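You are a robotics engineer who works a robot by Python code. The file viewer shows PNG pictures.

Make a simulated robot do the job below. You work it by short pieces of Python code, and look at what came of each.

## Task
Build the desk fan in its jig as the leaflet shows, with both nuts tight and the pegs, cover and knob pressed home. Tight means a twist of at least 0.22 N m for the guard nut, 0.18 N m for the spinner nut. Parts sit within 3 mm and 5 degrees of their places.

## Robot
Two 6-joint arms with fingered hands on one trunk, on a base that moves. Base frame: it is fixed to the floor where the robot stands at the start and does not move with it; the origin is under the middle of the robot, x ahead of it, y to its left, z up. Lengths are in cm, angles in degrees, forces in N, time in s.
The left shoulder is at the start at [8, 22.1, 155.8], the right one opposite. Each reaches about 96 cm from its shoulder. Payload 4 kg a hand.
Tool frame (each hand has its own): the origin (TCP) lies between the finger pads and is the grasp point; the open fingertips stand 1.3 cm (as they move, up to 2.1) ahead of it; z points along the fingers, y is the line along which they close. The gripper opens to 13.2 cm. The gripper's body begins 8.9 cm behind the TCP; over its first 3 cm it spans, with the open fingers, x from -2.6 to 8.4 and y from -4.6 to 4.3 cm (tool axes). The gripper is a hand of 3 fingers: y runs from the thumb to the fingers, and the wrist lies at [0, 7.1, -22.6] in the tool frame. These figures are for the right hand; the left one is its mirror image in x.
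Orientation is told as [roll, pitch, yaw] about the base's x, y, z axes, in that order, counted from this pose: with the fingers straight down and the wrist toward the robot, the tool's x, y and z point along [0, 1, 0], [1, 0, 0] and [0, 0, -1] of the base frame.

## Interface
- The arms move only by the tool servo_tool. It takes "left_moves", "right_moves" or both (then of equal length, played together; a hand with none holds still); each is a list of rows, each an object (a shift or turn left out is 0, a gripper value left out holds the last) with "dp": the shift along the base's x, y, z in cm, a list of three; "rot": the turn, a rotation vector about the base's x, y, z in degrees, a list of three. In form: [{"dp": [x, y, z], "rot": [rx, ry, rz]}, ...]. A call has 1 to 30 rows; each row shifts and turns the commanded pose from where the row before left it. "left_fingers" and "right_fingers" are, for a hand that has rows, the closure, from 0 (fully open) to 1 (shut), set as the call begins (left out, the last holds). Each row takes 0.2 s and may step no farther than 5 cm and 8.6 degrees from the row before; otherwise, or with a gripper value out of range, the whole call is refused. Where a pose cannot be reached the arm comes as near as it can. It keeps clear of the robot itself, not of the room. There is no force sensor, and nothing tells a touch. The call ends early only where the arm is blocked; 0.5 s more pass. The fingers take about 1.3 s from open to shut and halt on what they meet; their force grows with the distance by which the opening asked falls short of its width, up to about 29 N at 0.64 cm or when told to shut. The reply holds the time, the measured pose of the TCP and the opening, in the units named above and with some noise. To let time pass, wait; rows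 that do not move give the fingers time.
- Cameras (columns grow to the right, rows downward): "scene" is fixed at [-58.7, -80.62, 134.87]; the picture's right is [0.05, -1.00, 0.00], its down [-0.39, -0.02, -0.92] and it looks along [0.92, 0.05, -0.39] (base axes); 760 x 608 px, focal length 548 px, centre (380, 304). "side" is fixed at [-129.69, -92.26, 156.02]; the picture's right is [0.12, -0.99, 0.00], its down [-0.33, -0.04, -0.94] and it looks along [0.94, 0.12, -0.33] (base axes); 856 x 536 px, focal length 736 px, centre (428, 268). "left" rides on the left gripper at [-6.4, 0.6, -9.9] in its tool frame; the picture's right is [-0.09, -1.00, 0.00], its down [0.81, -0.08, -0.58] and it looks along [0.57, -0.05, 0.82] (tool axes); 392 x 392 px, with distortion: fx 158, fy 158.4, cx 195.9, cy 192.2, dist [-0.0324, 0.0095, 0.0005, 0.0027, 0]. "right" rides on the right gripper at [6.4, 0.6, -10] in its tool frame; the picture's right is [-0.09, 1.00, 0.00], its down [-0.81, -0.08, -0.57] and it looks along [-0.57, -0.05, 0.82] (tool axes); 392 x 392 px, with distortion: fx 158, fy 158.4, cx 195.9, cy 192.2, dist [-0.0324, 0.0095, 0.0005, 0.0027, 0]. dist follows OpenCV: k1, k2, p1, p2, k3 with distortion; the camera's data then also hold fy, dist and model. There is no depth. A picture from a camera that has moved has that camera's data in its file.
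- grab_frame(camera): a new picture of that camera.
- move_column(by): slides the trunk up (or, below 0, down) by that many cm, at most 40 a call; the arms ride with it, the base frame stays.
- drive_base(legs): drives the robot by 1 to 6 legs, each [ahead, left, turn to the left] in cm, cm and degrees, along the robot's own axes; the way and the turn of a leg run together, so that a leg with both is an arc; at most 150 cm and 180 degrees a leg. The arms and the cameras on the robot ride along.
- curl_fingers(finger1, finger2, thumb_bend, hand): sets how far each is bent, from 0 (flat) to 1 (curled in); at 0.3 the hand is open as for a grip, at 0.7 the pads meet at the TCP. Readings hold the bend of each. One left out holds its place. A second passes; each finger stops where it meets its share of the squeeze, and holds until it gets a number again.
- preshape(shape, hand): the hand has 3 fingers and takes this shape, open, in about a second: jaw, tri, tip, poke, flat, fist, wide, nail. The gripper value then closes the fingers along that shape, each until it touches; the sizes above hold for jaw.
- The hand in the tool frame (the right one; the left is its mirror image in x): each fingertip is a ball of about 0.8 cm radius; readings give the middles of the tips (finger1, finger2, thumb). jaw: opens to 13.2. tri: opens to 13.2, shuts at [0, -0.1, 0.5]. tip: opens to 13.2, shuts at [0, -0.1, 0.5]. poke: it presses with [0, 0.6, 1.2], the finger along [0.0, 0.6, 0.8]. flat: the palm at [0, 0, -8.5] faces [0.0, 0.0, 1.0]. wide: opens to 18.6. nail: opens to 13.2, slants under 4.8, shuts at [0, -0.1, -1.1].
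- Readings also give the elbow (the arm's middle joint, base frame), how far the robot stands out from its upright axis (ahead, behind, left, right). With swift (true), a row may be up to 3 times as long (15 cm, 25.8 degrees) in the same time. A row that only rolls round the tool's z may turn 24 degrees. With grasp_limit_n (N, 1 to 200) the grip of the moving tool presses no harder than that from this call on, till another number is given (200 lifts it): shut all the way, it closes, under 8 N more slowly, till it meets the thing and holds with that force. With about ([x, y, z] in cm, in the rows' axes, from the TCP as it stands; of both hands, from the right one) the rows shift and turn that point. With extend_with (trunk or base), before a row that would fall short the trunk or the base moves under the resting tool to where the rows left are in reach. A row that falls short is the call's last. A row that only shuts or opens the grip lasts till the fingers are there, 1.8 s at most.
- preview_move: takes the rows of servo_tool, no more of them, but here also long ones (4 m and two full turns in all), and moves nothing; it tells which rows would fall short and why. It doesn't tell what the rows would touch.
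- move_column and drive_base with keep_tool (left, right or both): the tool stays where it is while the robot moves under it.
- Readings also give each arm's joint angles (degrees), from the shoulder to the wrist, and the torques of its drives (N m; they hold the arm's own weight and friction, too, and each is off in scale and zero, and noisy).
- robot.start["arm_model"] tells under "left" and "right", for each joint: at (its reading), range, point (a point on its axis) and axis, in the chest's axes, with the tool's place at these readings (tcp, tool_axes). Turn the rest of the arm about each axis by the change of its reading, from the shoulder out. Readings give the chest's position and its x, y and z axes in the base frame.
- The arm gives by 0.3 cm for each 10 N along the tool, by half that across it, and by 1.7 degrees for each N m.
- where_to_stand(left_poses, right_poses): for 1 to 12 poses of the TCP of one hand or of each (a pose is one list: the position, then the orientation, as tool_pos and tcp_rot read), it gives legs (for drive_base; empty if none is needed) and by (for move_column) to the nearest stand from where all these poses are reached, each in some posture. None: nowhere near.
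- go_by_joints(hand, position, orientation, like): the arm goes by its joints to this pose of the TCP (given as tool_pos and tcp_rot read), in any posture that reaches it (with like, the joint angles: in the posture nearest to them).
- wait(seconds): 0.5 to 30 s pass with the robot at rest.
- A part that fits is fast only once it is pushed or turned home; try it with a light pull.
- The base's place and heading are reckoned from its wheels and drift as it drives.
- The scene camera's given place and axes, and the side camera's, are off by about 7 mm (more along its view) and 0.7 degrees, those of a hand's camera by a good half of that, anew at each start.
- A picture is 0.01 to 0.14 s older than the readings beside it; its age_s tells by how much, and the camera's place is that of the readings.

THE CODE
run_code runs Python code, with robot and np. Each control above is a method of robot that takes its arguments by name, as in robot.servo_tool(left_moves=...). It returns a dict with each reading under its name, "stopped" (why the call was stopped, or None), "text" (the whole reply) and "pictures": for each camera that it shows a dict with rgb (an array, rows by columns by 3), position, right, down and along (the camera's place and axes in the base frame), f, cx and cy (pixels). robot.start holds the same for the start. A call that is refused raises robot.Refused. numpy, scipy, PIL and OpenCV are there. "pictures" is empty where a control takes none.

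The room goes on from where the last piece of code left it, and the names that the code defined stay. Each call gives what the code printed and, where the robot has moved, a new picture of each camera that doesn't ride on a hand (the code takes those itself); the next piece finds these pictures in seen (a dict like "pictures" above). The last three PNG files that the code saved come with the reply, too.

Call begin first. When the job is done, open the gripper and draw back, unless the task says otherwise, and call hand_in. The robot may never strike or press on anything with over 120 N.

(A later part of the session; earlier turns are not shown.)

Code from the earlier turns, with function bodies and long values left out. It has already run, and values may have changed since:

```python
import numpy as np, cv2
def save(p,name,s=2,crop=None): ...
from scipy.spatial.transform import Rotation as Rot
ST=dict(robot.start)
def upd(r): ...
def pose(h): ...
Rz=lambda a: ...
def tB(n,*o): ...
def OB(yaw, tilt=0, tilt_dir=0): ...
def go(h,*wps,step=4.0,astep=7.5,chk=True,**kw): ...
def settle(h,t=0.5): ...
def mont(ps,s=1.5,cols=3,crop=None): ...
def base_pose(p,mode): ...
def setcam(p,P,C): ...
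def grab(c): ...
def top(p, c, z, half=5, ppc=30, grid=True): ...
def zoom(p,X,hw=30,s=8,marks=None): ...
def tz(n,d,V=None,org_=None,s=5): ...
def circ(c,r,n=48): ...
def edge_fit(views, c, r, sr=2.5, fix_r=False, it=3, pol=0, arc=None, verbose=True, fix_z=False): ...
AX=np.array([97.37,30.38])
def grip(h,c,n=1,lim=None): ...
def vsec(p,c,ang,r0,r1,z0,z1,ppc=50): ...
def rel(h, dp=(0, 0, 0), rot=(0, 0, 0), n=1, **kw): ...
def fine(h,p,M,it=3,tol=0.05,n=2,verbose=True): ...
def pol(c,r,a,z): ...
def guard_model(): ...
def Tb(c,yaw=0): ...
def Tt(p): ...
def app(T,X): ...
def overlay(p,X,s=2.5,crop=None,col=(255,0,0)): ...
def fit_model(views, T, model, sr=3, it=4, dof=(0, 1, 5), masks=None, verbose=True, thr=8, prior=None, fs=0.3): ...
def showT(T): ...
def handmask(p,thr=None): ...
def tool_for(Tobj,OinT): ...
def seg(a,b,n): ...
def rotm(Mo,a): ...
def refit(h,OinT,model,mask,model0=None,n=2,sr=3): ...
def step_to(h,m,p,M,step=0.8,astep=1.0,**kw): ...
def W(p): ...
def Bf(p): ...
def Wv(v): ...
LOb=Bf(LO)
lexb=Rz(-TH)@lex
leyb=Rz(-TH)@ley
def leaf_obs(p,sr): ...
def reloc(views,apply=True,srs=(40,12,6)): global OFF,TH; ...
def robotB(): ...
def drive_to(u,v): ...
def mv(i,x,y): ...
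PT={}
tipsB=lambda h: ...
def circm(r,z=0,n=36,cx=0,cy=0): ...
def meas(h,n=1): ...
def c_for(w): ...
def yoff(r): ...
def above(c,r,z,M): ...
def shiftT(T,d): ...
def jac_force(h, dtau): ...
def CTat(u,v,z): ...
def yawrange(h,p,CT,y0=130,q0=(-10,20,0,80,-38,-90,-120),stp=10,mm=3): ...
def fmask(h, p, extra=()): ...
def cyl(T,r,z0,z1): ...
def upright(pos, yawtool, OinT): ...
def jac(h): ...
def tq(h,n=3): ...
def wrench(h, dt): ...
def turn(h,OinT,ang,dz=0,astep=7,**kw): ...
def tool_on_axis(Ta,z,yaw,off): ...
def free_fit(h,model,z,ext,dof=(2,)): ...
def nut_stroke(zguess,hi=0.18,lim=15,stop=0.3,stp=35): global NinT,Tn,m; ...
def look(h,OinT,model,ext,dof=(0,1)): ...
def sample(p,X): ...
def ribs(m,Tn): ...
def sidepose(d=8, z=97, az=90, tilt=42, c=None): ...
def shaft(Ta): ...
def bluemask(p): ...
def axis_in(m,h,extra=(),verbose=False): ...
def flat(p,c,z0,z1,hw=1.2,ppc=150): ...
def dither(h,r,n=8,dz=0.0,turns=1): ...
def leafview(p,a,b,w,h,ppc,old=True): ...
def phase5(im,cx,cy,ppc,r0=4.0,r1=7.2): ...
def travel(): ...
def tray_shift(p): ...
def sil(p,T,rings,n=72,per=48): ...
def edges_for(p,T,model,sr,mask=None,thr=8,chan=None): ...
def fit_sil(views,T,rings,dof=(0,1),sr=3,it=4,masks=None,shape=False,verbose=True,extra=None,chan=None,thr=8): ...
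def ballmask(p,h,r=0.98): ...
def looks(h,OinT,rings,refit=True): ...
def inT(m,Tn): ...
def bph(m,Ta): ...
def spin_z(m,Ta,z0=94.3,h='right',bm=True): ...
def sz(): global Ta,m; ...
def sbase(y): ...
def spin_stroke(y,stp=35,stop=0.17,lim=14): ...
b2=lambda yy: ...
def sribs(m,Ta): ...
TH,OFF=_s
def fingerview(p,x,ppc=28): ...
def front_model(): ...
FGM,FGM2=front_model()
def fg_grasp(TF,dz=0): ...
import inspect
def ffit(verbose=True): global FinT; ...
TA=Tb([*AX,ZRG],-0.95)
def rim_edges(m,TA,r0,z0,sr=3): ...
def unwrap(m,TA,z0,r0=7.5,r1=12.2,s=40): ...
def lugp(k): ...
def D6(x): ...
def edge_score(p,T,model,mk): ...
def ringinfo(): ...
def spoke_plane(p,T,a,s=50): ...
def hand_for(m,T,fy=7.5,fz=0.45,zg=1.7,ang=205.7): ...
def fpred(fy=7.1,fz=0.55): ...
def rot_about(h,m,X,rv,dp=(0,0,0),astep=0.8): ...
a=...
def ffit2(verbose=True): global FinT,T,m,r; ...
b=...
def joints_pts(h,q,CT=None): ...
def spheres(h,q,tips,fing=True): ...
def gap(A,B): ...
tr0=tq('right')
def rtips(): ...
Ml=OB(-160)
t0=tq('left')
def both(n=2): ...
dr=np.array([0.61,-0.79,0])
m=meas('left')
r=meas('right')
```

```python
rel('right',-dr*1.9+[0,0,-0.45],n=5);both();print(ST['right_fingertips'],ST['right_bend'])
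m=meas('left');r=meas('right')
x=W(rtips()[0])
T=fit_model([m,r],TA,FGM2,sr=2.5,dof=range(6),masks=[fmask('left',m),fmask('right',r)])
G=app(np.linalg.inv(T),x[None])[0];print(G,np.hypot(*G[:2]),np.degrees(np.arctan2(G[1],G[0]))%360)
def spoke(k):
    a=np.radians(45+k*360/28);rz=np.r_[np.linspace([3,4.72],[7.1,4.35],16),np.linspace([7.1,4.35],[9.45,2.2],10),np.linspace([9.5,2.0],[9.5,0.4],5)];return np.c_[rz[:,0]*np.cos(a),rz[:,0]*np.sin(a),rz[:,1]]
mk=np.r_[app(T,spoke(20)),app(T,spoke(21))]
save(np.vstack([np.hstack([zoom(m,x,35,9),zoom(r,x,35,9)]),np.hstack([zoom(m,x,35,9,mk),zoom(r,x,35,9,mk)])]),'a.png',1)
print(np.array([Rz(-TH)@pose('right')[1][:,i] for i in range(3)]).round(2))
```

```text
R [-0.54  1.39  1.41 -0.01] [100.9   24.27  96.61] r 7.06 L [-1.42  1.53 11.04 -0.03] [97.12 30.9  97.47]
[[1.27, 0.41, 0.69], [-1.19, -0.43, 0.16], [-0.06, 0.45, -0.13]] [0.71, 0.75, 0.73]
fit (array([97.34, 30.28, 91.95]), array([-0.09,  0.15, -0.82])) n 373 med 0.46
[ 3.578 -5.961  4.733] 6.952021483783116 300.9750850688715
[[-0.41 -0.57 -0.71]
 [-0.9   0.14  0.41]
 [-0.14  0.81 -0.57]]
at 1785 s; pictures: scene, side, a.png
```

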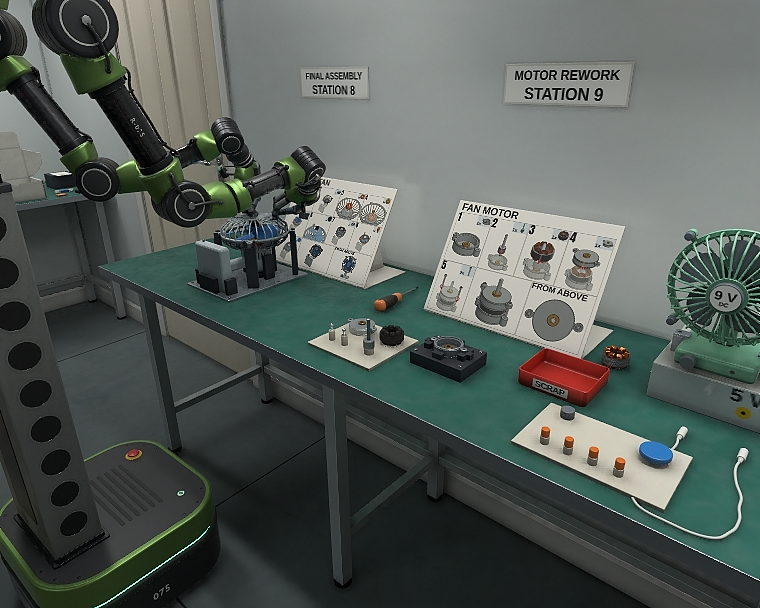

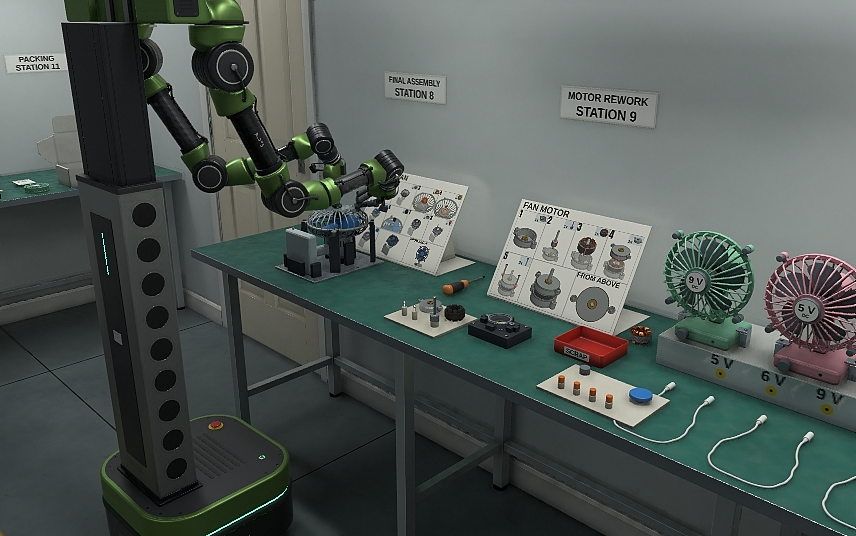

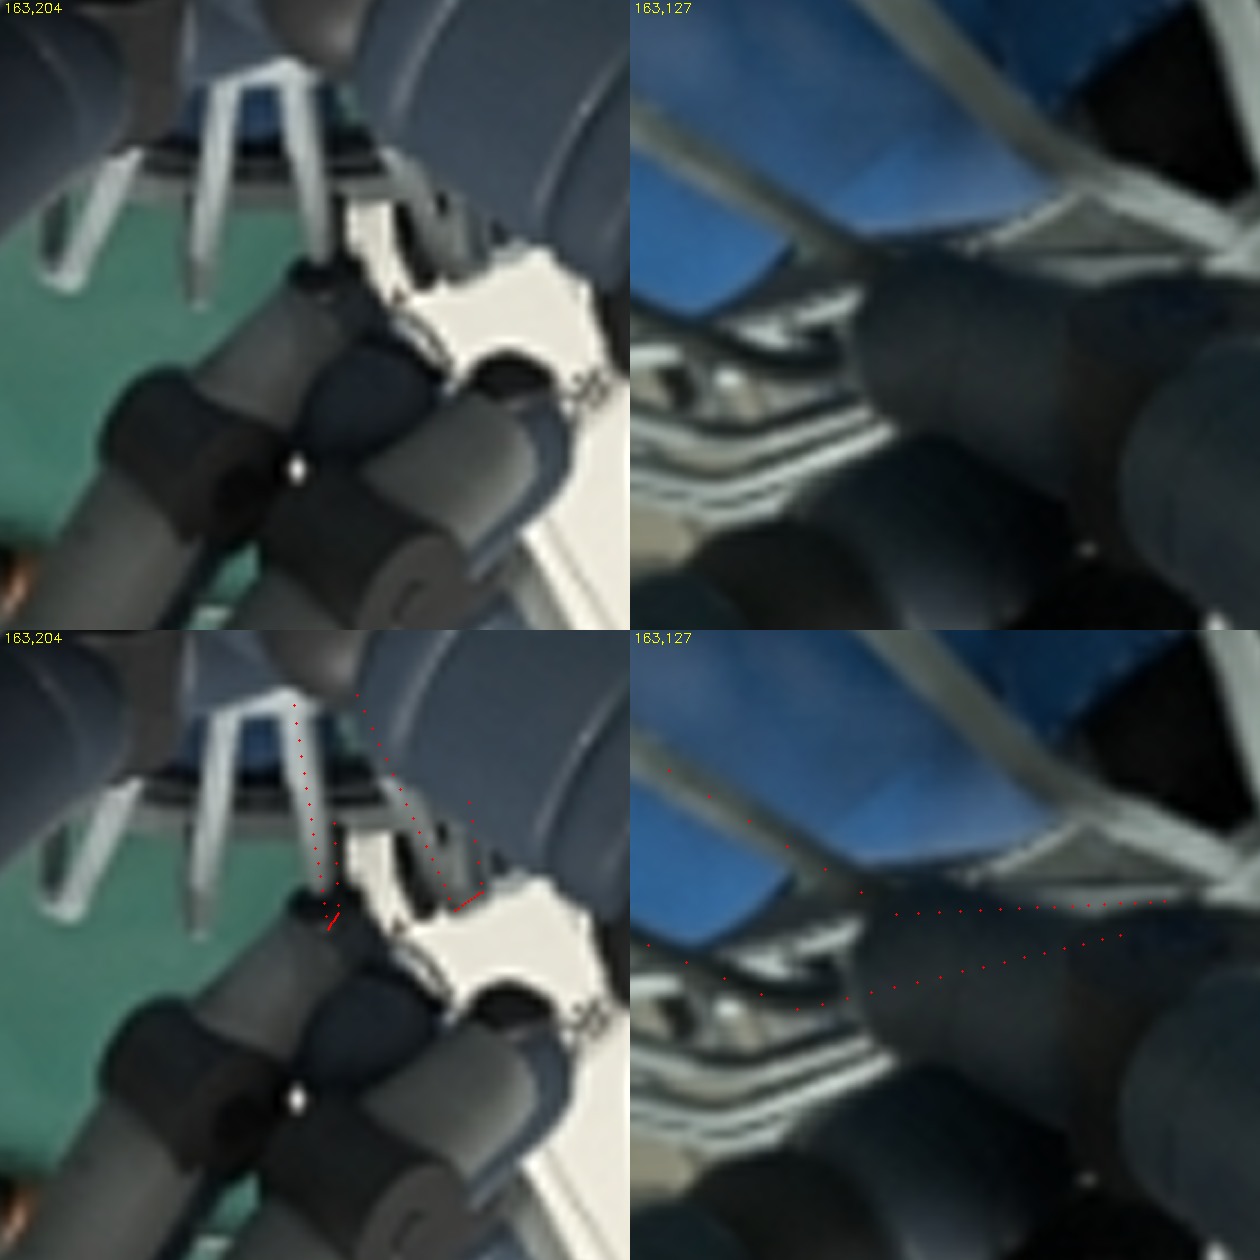

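```python
rel('left',(0,0,-0.35),n=2);both()
tt=np.array([np.cos(np.radians(31)),np.sin(np.radians(31)),0])
dd=-tt*0.72+np.array([0,0,0.68])
for i in range(4):
    rel('right',dd*0.3,n=2);wr,wl=both();print(ST['right_fingertips'][0])
    if np.linalg.norm(wr[:3])>13: break
```

```text
R [-1.06  1.67  0.42 -0.03] [100.84  24.29  96.68] r 7.01 L [-1.    1.6  17.38 -0.04] [97.21 30.75 97.52]
R [-0.88  3.95 -1.91 -0.12] [100.78  24.21  96.84] r 7.05 L [-0.38  0.66 15.59  0.01] [97.15 30.72 97.54]
[1.27, 0.41, 0.69]
R [ 0.46  0.3  -0.36  0.02] [100.75  24.01  97.17] r 7.21 L [-1.63  1.23 16.25 -0.06] [97.12 30.7  97.54]
[1.17, 0.31, 0.55]
R [ 0.33  0.5  -0.19 -0.08] [100.44  23.89  97.3 ] r 7.18 L [-0.75  1.35 16.35  0.03] [97.14 30.71 97.54]
[1.17, 0.31, 0.55]
R [-0.23 -0.22  0.21 -0.06] [100.23  23.82  97.44] r 7.15 L [-0.76  1.25 16.24  0.03] [97.13 30.71 97.54]
[1.17, 0.31, 0.55]
at 1798 s; pictures: scene, side
```

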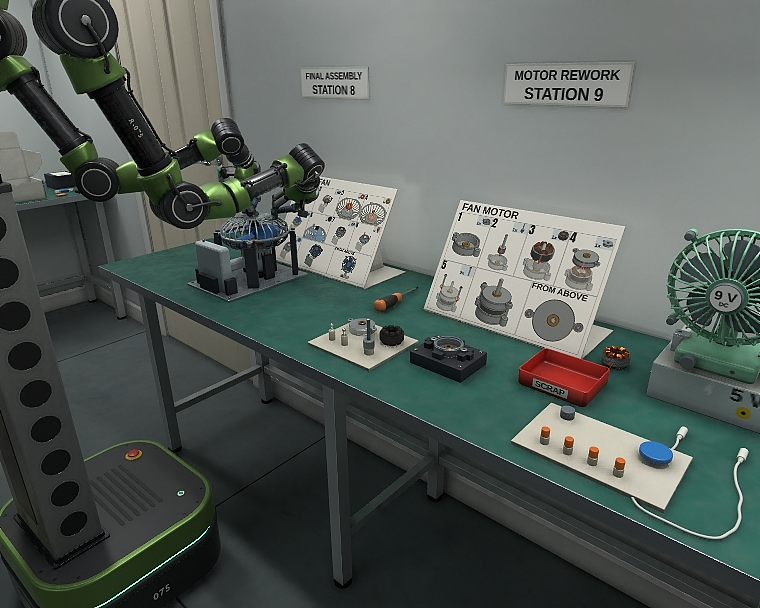

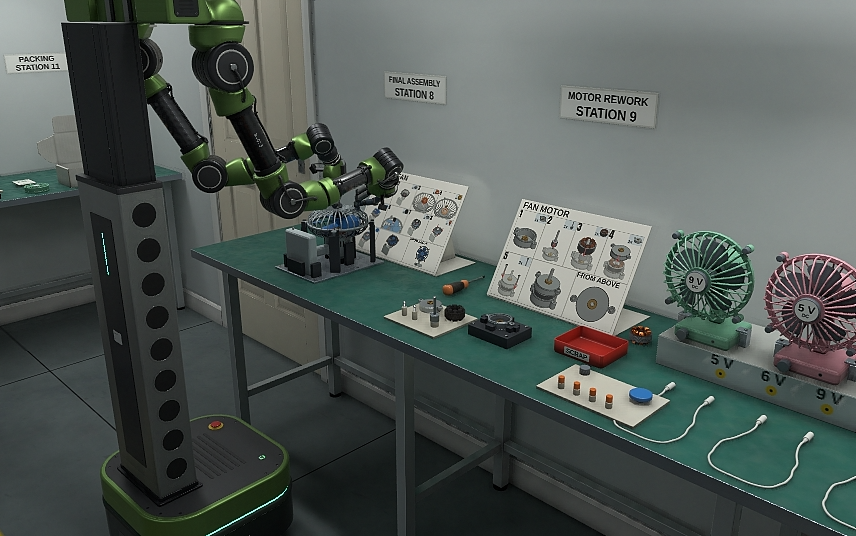

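```python
rel('right',dd*0.6+[0,0,0.8],n=3);both()
rel('right',(0,-8,4),n=5)
def ltips():
    p,M=pose('left');return np.array([Bf(p+M@np.array(t)) for t in ST['left_fingertips']])
print(ltips().round(2))
for dz in (0.4,0.4,0.3,0.3,0.4):
    rel('left',(0,0,dz),n=2);w=wrench('left',tq('left',2)-t0);print(w,ltips()[:,2].round(2))
    if w[2]<-2.5: break
m=meas('left');r=meas('right')
T=fit_model([m,r],TA,FGM2,sr=2.5,dof=range(6),masks=[fmask('left',m),fmask('right',r)])
save(mont([m,r],1.8,2),'a.png',1)
```

```text
R [-0.19 -0.37  0.29 -0.08] [100.02  23.47  98.78] r 7.40 L [-1.02  1.04 14.03 -0.03] [97.02 30.74 97.53]
[[97.35 32.16 97.7 ]
 [98.22 29.86 97.64]
 [96.23 30.4  97.99]]
[-0.65  0.81 10.71 -0.03] [97.61 97.66 97.81]
[ 0.19 -0.1   4.24 -0.04] [97.59 97.57 97.72]
[-0.57  0.16  1.01 -0.05] [97.78 97.75 97.75]
[-0.37  0.17  0.73 -0.05] [98.09 98.06 98.06]
[-0.32  0.32  0.57 -0.05] [98.53 98.5  98.5 ]
fit (array([97.38, 30.23, 91.9 ]), array([ 0.26, -0.01, -0.83])) n 491 med 0.47
at 1816 s; pictures: scene, side, a.png
```

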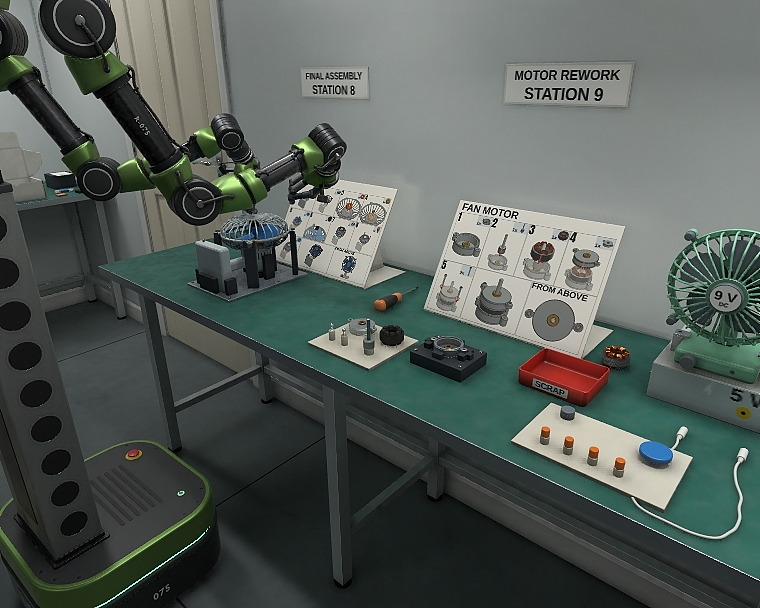

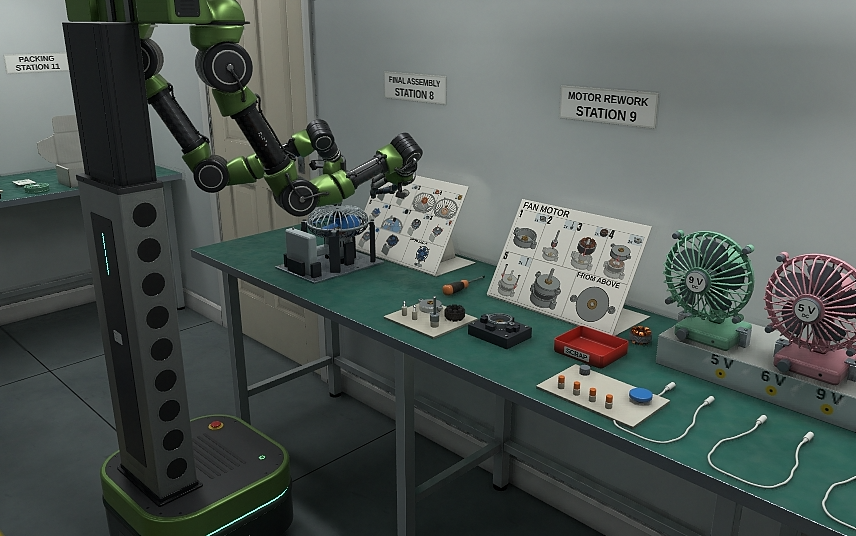

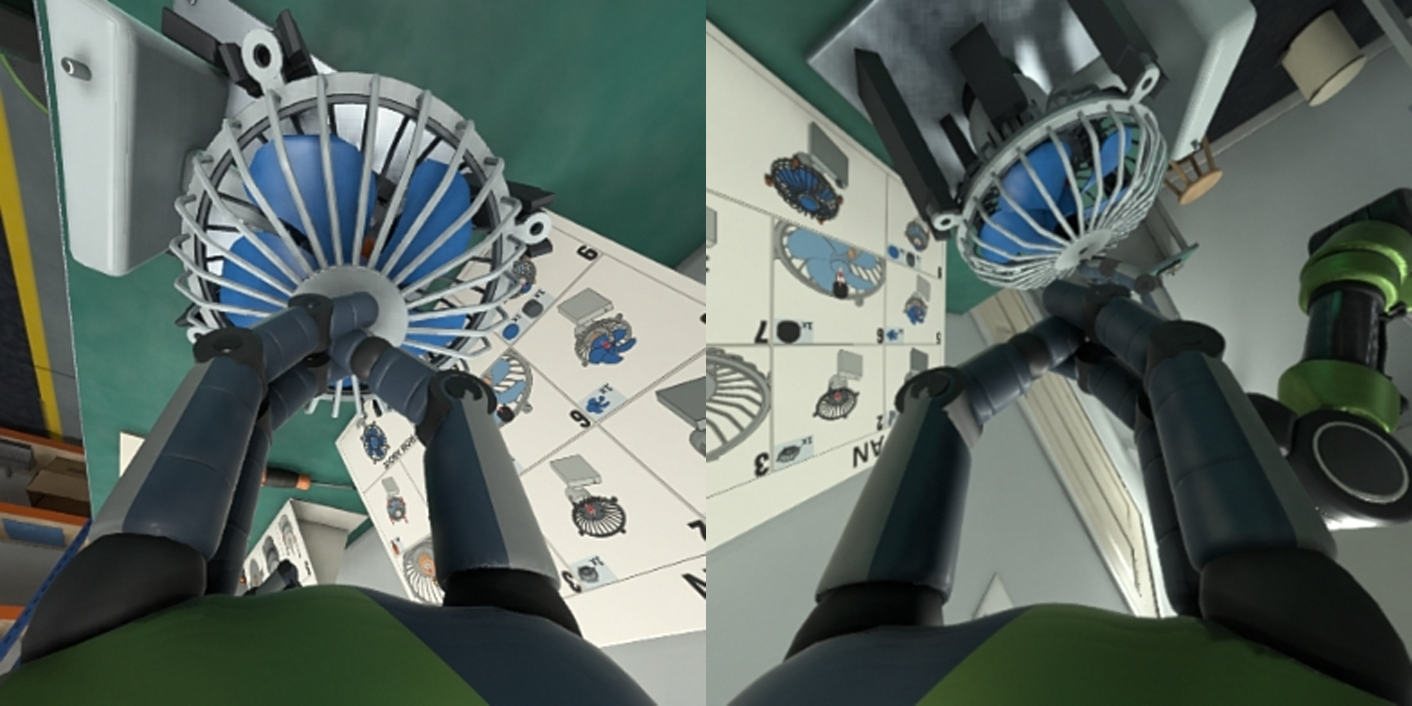

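```python
print(PT)
rel('left',(0,0,3),n=3);grip('left',0.0,lim=200);grip('right',0.0,lim=200)
go('right',(W([90,5,102]),OB(125)))
V=[]
for c,yaw in (([86,27,99],-160),([85,31,96],-170),([89,34,99.5],-135),([98,30,103],-150)):
    try:
        go('left',(W(c),OB(yaw)));V.append(meas('left'))
    except RuntimeError: pass
save(mont(V,1.7,2),'a.png',1)
```

```text
{'nut': array([ 81.689, -77.693,  80.29 ,   2.447]), 'spacer': array([ 85.304, -83.249,  79.833,   0.888]), 'cover': array([ 82.084, -87.737,  80.449,   2.339]), 'knob': array([ 83.675, -72.108,  80.437,   1.186]), 'spin': array([ 79.529, -70.294,  80.232,   1.427]), 'peg0': array([ 74.942, -72.527,  81.611,   0.671]), 'peg1': array([ 74.829, -76.523,  81.684,   0.649]), 'peg2': array([ 74.744, -80.495,  81.682,   0.647]), 'peg3': array([ 74.661, -84.567,  81.561,   0.66 ])}
at 1831 s; pictures: scene, side, a.png
```

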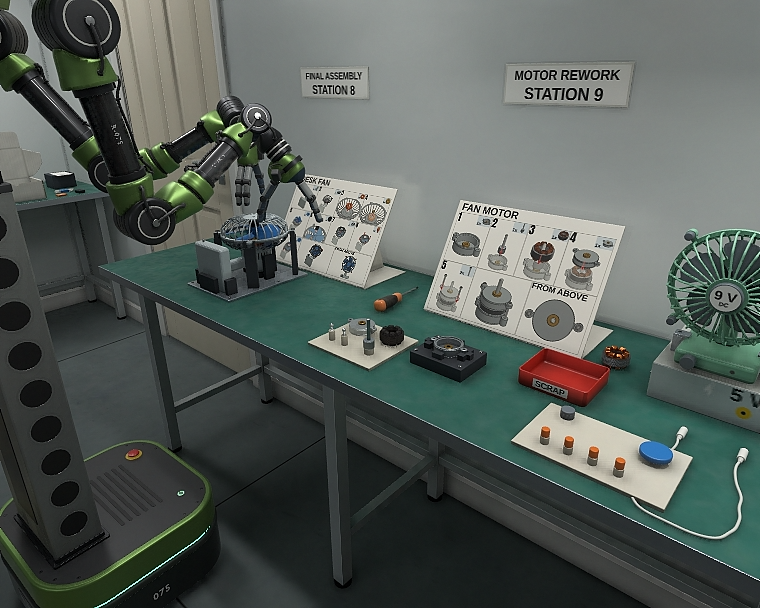

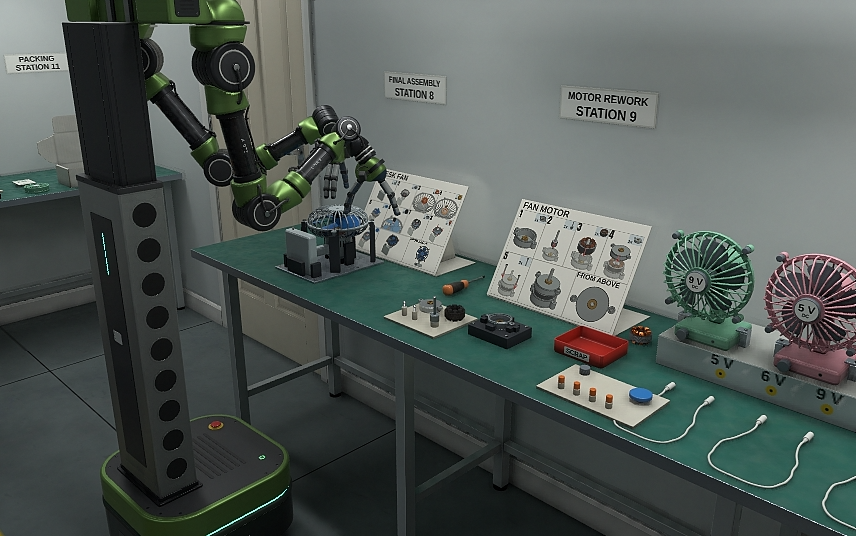

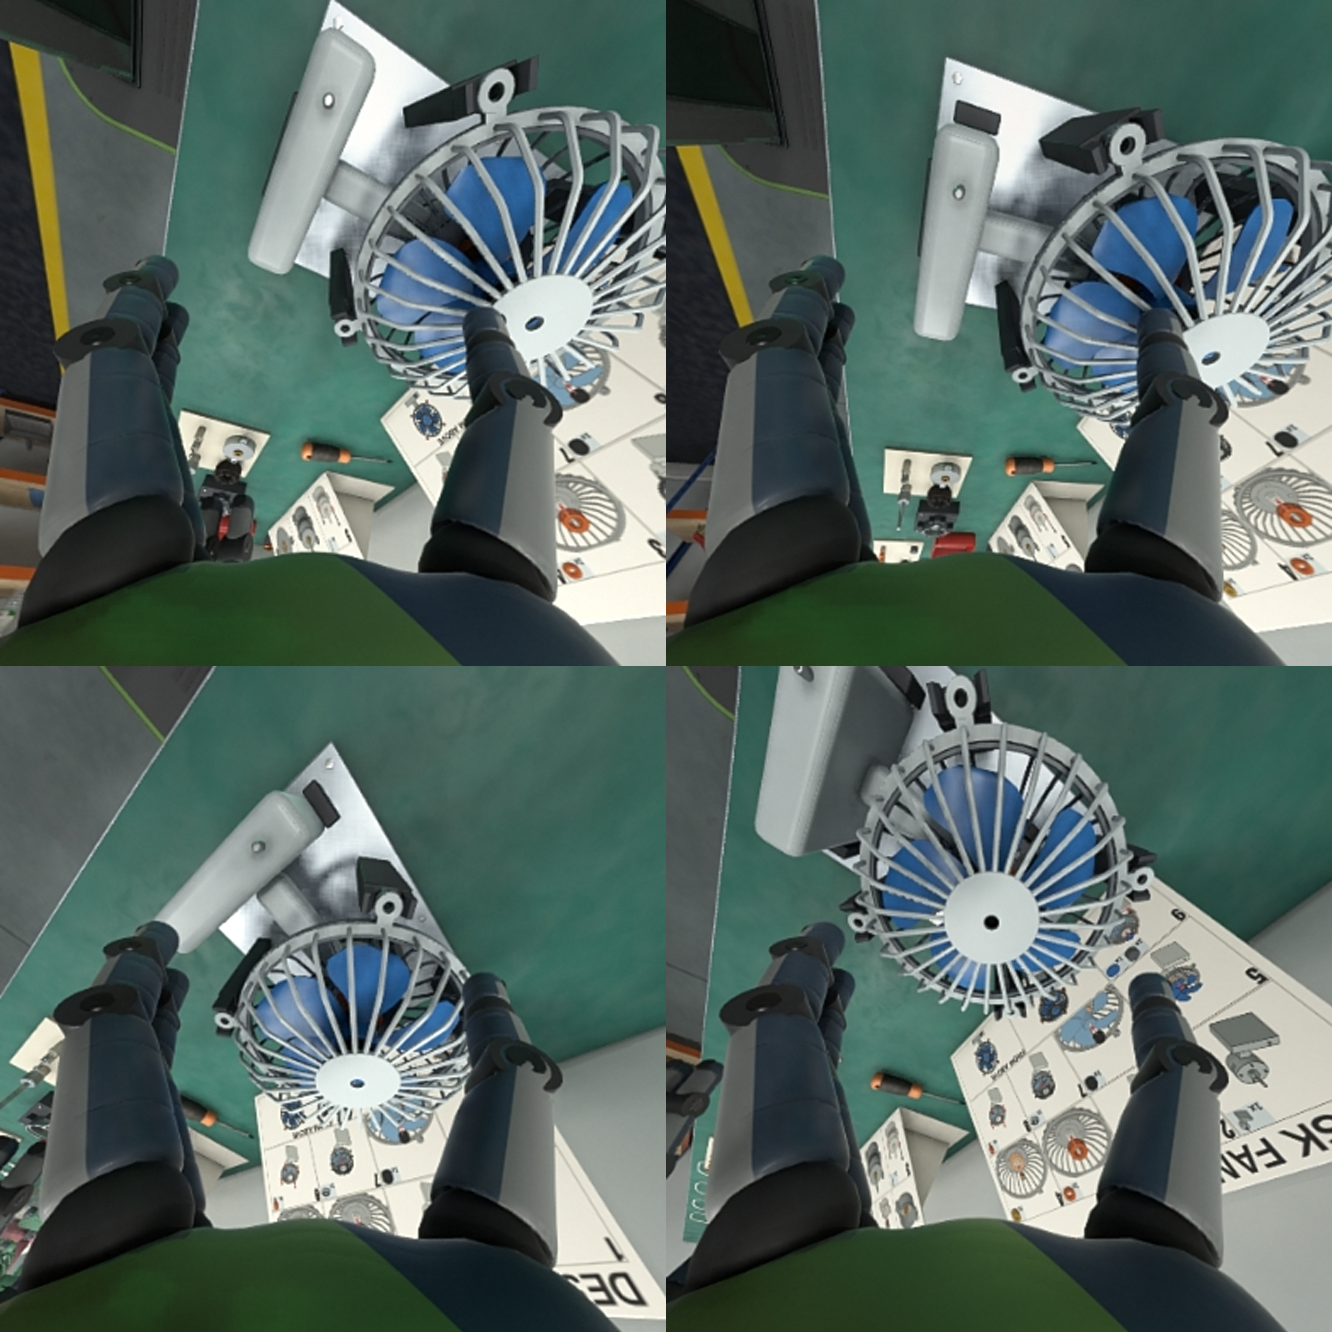

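```python
for v in V:
    print(Bf(v['tp']).round(2),Bf(app(Tt(v),np.array([[0,-7.5,0.4]]))[0]).round(2),Rot.from_matrix(v['tM']@OB(-170).T).as_rotvec(degrees=True).round(1))
    mk=np.zeros((392,392),bool);mk[330:]=1
    fit_model([v],TA,FGM2,sr=2.5,dof=range(6),masks=[fmask('left',v)])
def stem_uv(v,c=(82,34.5,92.5)): return W(list(c))
save(mont([zoom(v,W([82,35,92.3]),22,14) for v in V[:3]]+[zoom(V[1],app(Tt(V[1]),np.array([[0,-7.5,0.4]]))[0],44,7)],1,2),'a.png',1)
```

```text
[86.01 27.01 99.06] [93.07 29.56 98.64] [0.1 0.1 9.8]
fit (array([97.37, 30.24, 92.01]), array([ 0.02, -0.14, -0.8 ])) n 245 med 0.25
[85.09 30.41 96.84] [92.51 31.58 96.86] [-2.1 -2.5 -1. ]
fit (array([97.51, 30.21, 91.93]), array([-0.19, -0.17, -0.89])) n 219 med 0.25
[88.91 34.62 98.48] [94.09 40.01 97.68] [ 1.3  2.9 36.1]
fit (array([97.47, 30.33, 91.88]), array([-0.23, -0.13, -0.97])) n 291 med 0.24
[ 97.81  30.11 102.89] [104.3   33.86 102.46] [-0.1  0.3 20.1]
fit (array([97.45, 30.38, 92.05]), array([-0.25, -0.15, -0.82])) n 371 med 0.23
at 1831 s; pictures: a.png
```

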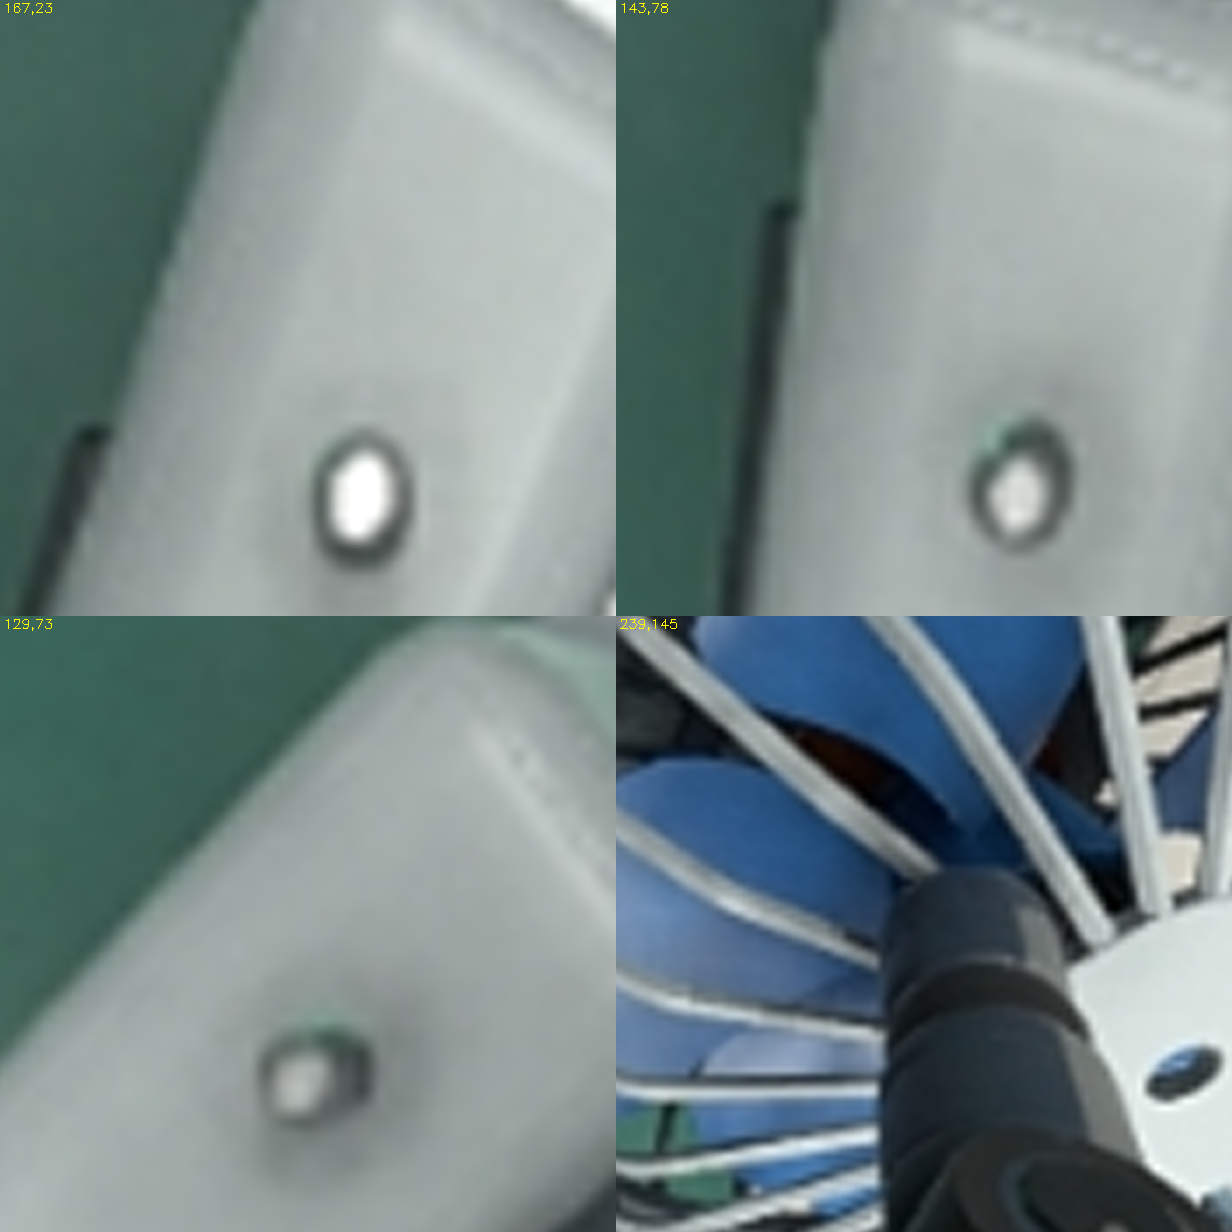

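```python
def fan_sd(P):
    # rough signed distance (cm) from bench-frame points to fan, forks, base and leaflet
    P=np.atleast_2d(P);d=P[:,:2]-AX;rr=np.hypot(d[:,0],d[:,1]);z=P[:,2]
    prof=np.array([[0,97.0],[3,97.0],[7.15,96.5],[9.65,94.25],[9.85,92.4],[9.85,80]]);Q=np.c_[rr,z];dd=np.full(len(P),1e3)
    for a,b in zip(prof[:-1],prof[1:]):
        s=np.clip((Q-a)@(b-a)/((b-a)@(b-a)),0,1);dd=np.minimum(dd,np.linalg.norm(Q-a-s[:,None]*(b-a),axis=1))
    ins=(rr<9.85)&(z<np.interp(rr,prof[:5,0],prof[:5,1]));dd[ins]*=-1
    def box(L,lo,hi): q=np.maximum(lo-L,L-hi);return np.linalg.norm(np.maximum(q,0),axis=1)+np.minimum(q.max(1),0)
    for k in range(4):
        L=np.c_[d,z]@Rz(44.05+90*k)
        for sg in(1,-1): dd=np.minimum(dd,box(L*[1,sg,1],np.array([10.1,0.9,78]),np.array([11.8,1.5,93.1])))
    dd=np.minimum(dd,box(P,np.array([79.8,21.8,78]),np.array([84.5,38.7,92.0])))
    n=np.array([-26,0,10.5]);n=n/np.linalg.norm(n);lf=(P-[109.5,0,78])@n;lf=np.maximum(lf,np.maximum(np.maximum(P[:,1]-39.7,-1.7-P[:,1]),z-104))
    return np.minimum(dd,lf)
def hand_sph(h,p,M,tips):
    S=[];sx=1 if h=='right' else -1
    def seg(a,b,r0,r1,n=6):
        a=np.array(a,float);b=np.array(b,float)
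        for s in np.linspace(0,1,n): S.append(np.r_[Bf(p+M@(a+(b-a)*s)),r0+(r1-r0)*s])
    seg((0,0,-18),(0,0,-12),4.6,4.4);seg((sx*3,0,-11),(sx*6.6,0.6,-10.8),1.5,2.2)
    for i,tp in enumerate(tips):
        sg=1 if i<2 else -1;tp=np.array(tp);kn=np.array([tp[0],sg*max(abs(tp[1])*0.35+3.6,abs(tp[1])-0.8),-4.2]);bs=np.array([tp[0],sg*2.9,-8.3])
        seg(tp,kn,0.82,1.3);seg(kn,bs,1.45,1.5)
    return np.array(S)
def clear(h,wps,tips=None):
    tips=ST[h+'_fingertips'] if tips is None else tips;p,M=pose(h);c=1e3
    for p1,M1 in wps:
        rv=Rot.from_matrix(M1@M.T).as_rotvec();n=int(max(2,np.linalg.norm(p1-p)/1.0,np.degrees(np.linalg.norm(rv))/6))
        for i in range(1,n+1):
            S=hand_sph(h,p+(p1-p)*i/n,Rot.from_rotvec(rv*i/n).as_matrix()@M,tips);c=min(c,(fan_sd(S[:,:3])-S[:,3]).min())
        p,M=p1,M1
    return c
def gos(h,*wps,mc=0.6,**kw):
    c=clear(h,wps)
    if c<mc: raise RuntimeError('too close to the fan: %.2f'%c)
    return go(h,*wps,**kw)
X=tB('stem top',(V[0],192.7,58.5),(V[1],171.6,113.5),(V[2],150.3,106.4))
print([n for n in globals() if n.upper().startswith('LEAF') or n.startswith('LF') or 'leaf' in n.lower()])
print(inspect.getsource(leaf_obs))
```

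```text
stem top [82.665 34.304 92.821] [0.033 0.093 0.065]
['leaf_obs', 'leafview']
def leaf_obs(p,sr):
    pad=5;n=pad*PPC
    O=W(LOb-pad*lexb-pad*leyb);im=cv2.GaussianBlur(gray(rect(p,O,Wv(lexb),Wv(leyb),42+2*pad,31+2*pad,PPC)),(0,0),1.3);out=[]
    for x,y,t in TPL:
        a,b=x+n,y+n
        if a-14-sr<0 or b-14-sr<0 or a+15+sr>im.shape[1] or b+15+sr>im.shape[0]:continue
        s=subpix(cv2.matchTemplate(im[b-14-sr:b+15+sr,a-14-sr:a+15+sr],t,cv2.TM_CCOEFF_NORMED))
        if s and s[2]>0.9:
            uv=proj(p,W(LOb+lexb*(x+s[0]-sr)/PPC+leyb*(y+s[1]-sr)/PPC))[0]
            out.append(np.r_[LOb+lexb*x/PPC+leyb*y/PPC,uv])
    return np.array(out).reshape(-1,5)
at 1831 s; pictures: none, as the robot has not moved
```

```python
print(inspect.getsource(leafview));print(LOb,lexb,leyb)
KS=Bf(X)
gos('left',(W([90,36,104]),OB(-150)),(W([83.5,29,97]),OB(-115)),step=3)
a=meas('left')
gos('left',(W([80.0,31,94.5]),OB(-112)),step=3)
b=meas('left')
gos('left',(W([84,45,104]),OB(-135)),step=3)
Rv=[]
for c,yaw,tl in (([102,10,92],100,20),([103,8,88],100,25)):
    try: gos('right',(W(c),OB(yaw,tl,10)),step=3);Rv.append(meas('right'))
    except RuntimeError as e: print(e)
save(mont([zoom(a,X,16,18),zoom(b,X,16,18)],1,2),'a.png',1)
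if Rv: save(mont([v['rgb'][::-1,::-1] for v in Rv],2,2),'b.png',1)
```

```text
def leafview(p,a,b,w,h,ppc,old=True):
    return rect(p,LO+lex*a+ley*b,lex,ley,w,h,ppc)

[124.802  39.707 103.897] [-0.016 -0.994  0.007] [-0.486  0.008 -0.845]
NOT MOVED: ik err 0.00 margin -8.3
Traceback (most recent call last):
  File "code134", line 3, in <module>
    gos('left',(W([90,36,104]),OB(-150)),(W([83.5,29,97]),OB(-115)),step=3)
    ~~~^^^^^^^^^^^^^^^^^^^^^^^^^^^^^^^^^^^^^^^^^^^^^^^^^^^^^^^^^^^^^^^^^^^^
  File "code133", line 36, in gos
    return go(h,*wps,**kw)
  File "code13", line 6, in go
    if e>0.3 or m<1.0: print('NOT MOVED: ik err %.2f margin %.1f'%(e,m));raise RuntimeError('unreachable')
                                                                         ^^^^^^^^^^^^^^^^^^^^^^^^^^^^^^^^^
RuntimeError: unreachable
at 1831 s; pictures: none, as the robot has not moved
```

```python
gos('left',(W([84,32,104]),OB(-155)),(W([79.5,31,95]),OB(-155)),step=3)
a=meas('left')
gos('left',(W([79,36,95]),OB(-165)),step=3)
b=meas('left')
gos('left',(W([80,40,103]),OB(-150)),(W([88,50,104]),OB(-135)),step=3)
Rv=[]
for c,yaw,tl in (([101,7,92],110,20),([102,6,87],110,25)):
    try: gos('right',(W(c),OB(yaw,tl,10)),step=3);Rv.append(meas('right'))
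    except RuntimeError as e: print(e)
save(mont([zoom(a,X,16,18),zoom(b,X,16,18)],1,2),'a.png',1)
if Rv: save(mont([v['rgb'][::-1,::-1] for v in Rv],2,2),'b.png',1)
```

```text
at 1841 s; pictures: scene, side, a.png, b.png
```

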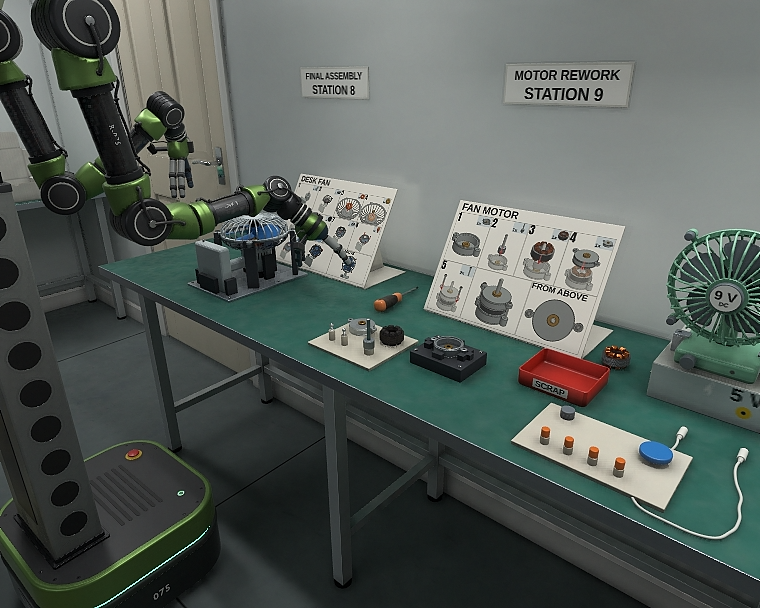

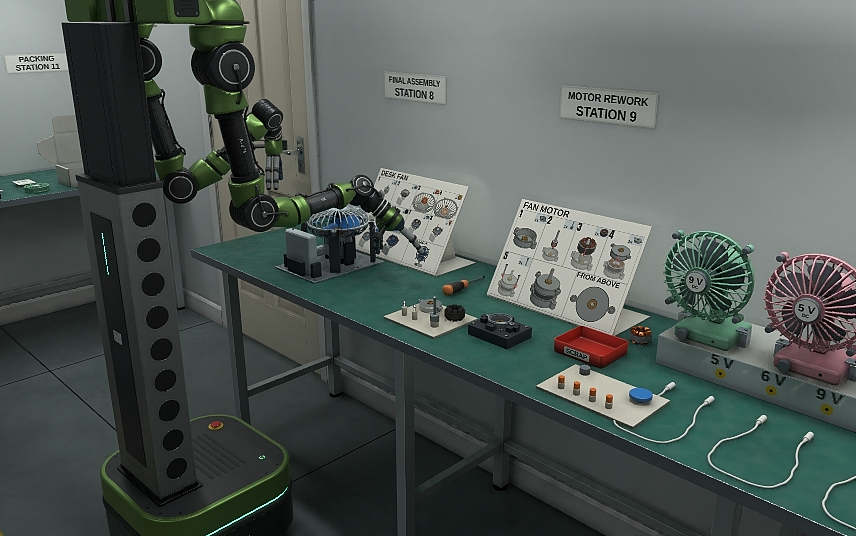

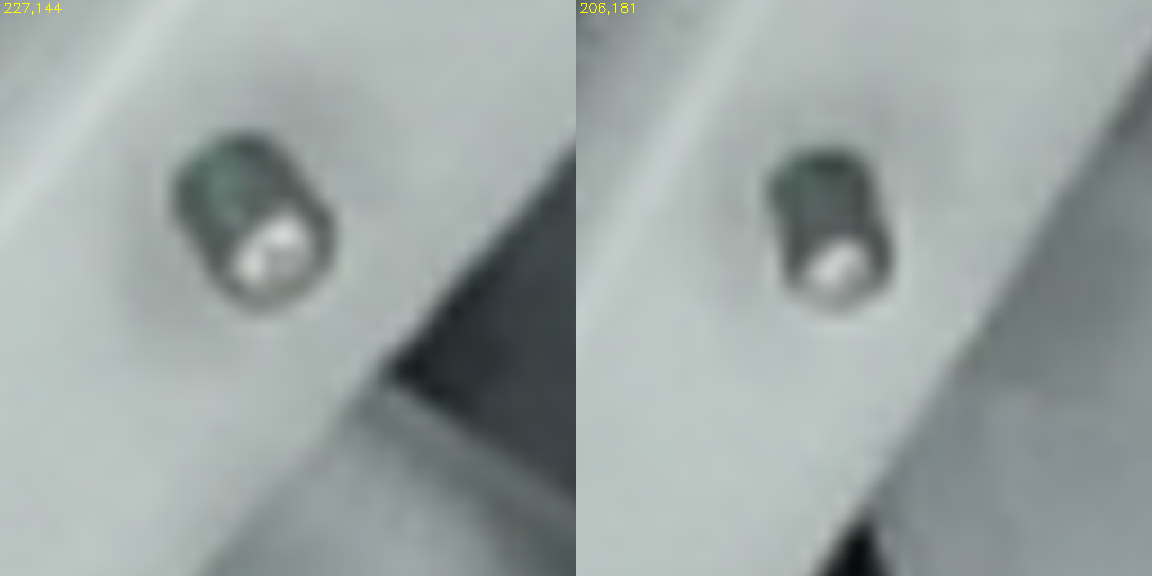

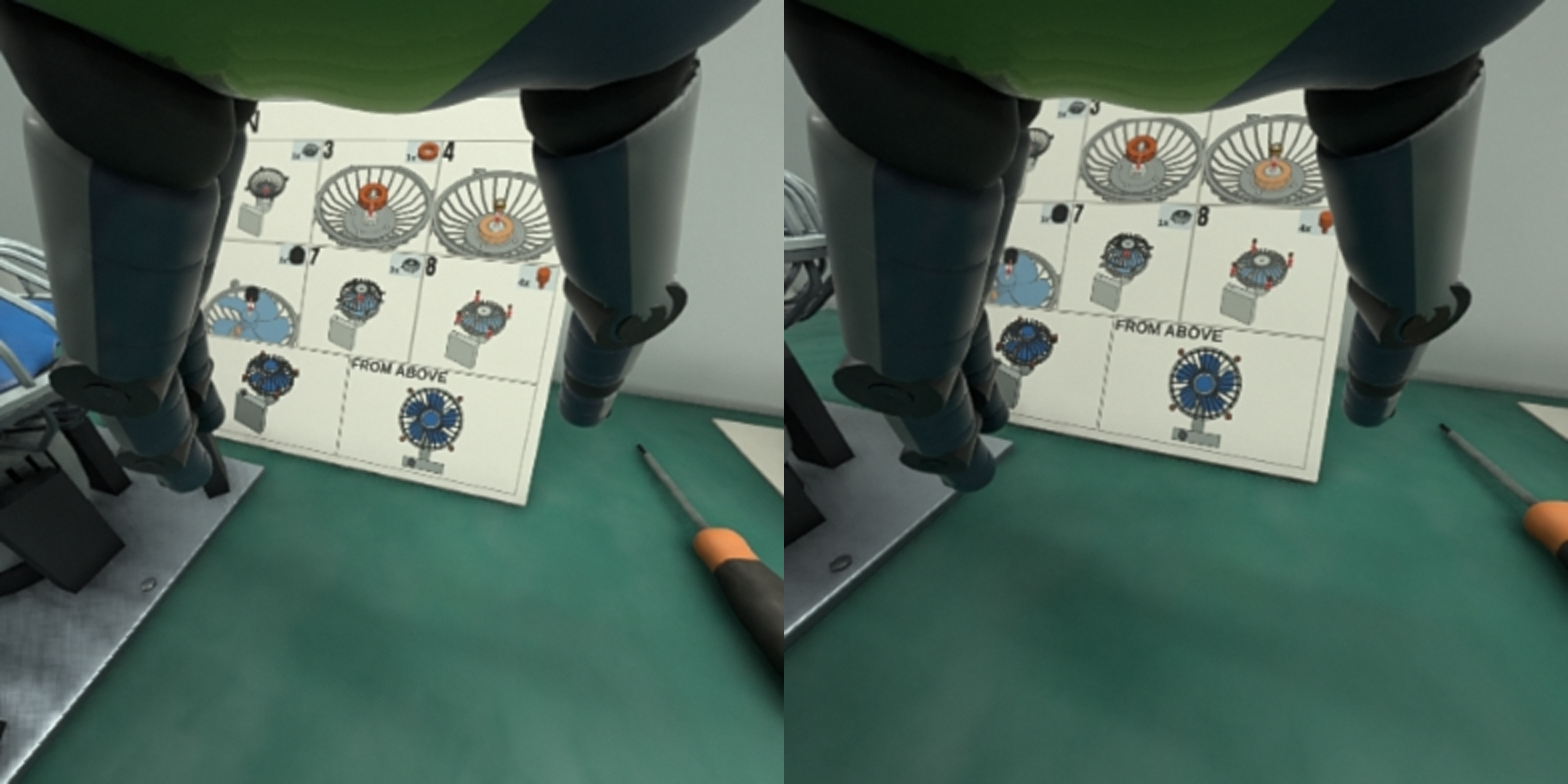

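```python
X2=tB('stem top',(a,227+275/18,144+253/18),(b,206+(838-576)/18,181+265/18),(V[0],192.7,58.5),(V[1],171.6,113.5),(V[2],150.3,106.4));KS=Bf(X2)
gos('right',(W([96,5,100]),OB(120)),step=3)
ims=[]
for sh in ('tip','tri','nail','jaw'):
    upd(robot.preshape(shape=sh,hand='right'))
    for c in (0.8,0.9,1.0):
        grip('right',c,lim=10);settle('right');print(sh,c,ST['right_fingertips'],ST['right_opening'])
        if c==0.9: ims.append(meas('right'))
    grip('right',0.5)
upd(robot.preshape(shape='poke',hand='right'));settle('right');print('poke',ST['right_fingertips']);ims.append(meas('right'))
upd(robot.preshape(shape='fist',hand='right'));settle('right');print('fist',ST['right_fingertips']);ims.append(meas('right'))
upd(robot.preshape(shape='jaw',hand='right'))
save(mont(ims,2,3,crop=(70,100,320,330)),'a.png',1)
```

```text
stem top [82.63  34.278 92.602] [0.047 0.074 0.07  0.115 0.028]
tip 0.8 [[1.18, 2.1, 0.5], [-1.25, 2.18, 0.63], [0.03, -2.22, 0.44]] 2.69
tip 0.9 [[1.24, 1.44, 0.44], [-1.24, 1.4, 0.46], [0.0, -1.59, 0.38]] 1.27
tip 1.0 [[1.21, 0.2, 0.35], [-1.21, 0.21, 0.45], [0.0, -0.41, 0.28]] 0.0
tri 0.8 [[1.22, 2.13, 0.43], [-1.2, 2.14, 0.48], [-0.03, -2.19, 0.39]] 2.65
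tri 0.9 [[1.19, 1.47, 0.5], [-1.18, 1.48, 0.49], [0.02, -1.64, 0.4]] 1.35
tri 1.0 [[1.23, 0.3, 0.37], [-1.22, 0.38, 0.3], [0.04, -0.34, 0.23]] 0.0
nail 0.8 [[1.2, 2.08, -1.07], [-1.22, 2.08, -1.18], [-0.09, -2.27, -1.19]] 2.76
nail 0.9 [[1.24, 1.43, -1.1], [-1.2, 1.45, -1.05], [-0.03, -1.57, -1.19]] 1.33
nail 1.0 [[1.16, 0.39, -1.22], [-1.25, 0.36, -1.18], [-0.01, -0.37, -1.45]] 0.0
jaw 0.8 [[1.15, 2.12, 0.64], [-1.19, 2.0, 0.5], [-0.03, -2.19, 0.38]] 2.6
jaw 0.9 [[1.22, 1.51, 0.63], [-1.24, 1.54, 0.43], [0.0, -1.54, 0.36]] 1.42
jaw 1.0 [[1.17, 0.34, 0.53], [-1.23, 0.26, 0.34], [0.05, -0.39, 0.32]] 0.01
poke [[1.21, 1.41, -2.04], [-1.22, 1.35, -2.13], [0.01, 2.72, -1.5]]
fist [[1.18, -3.49, -7.5], [-1.18, -3.54, -7.53], [-0.03, 0.31, 0.47]]
at 1887 s; pictures: scene, side, a.png
```

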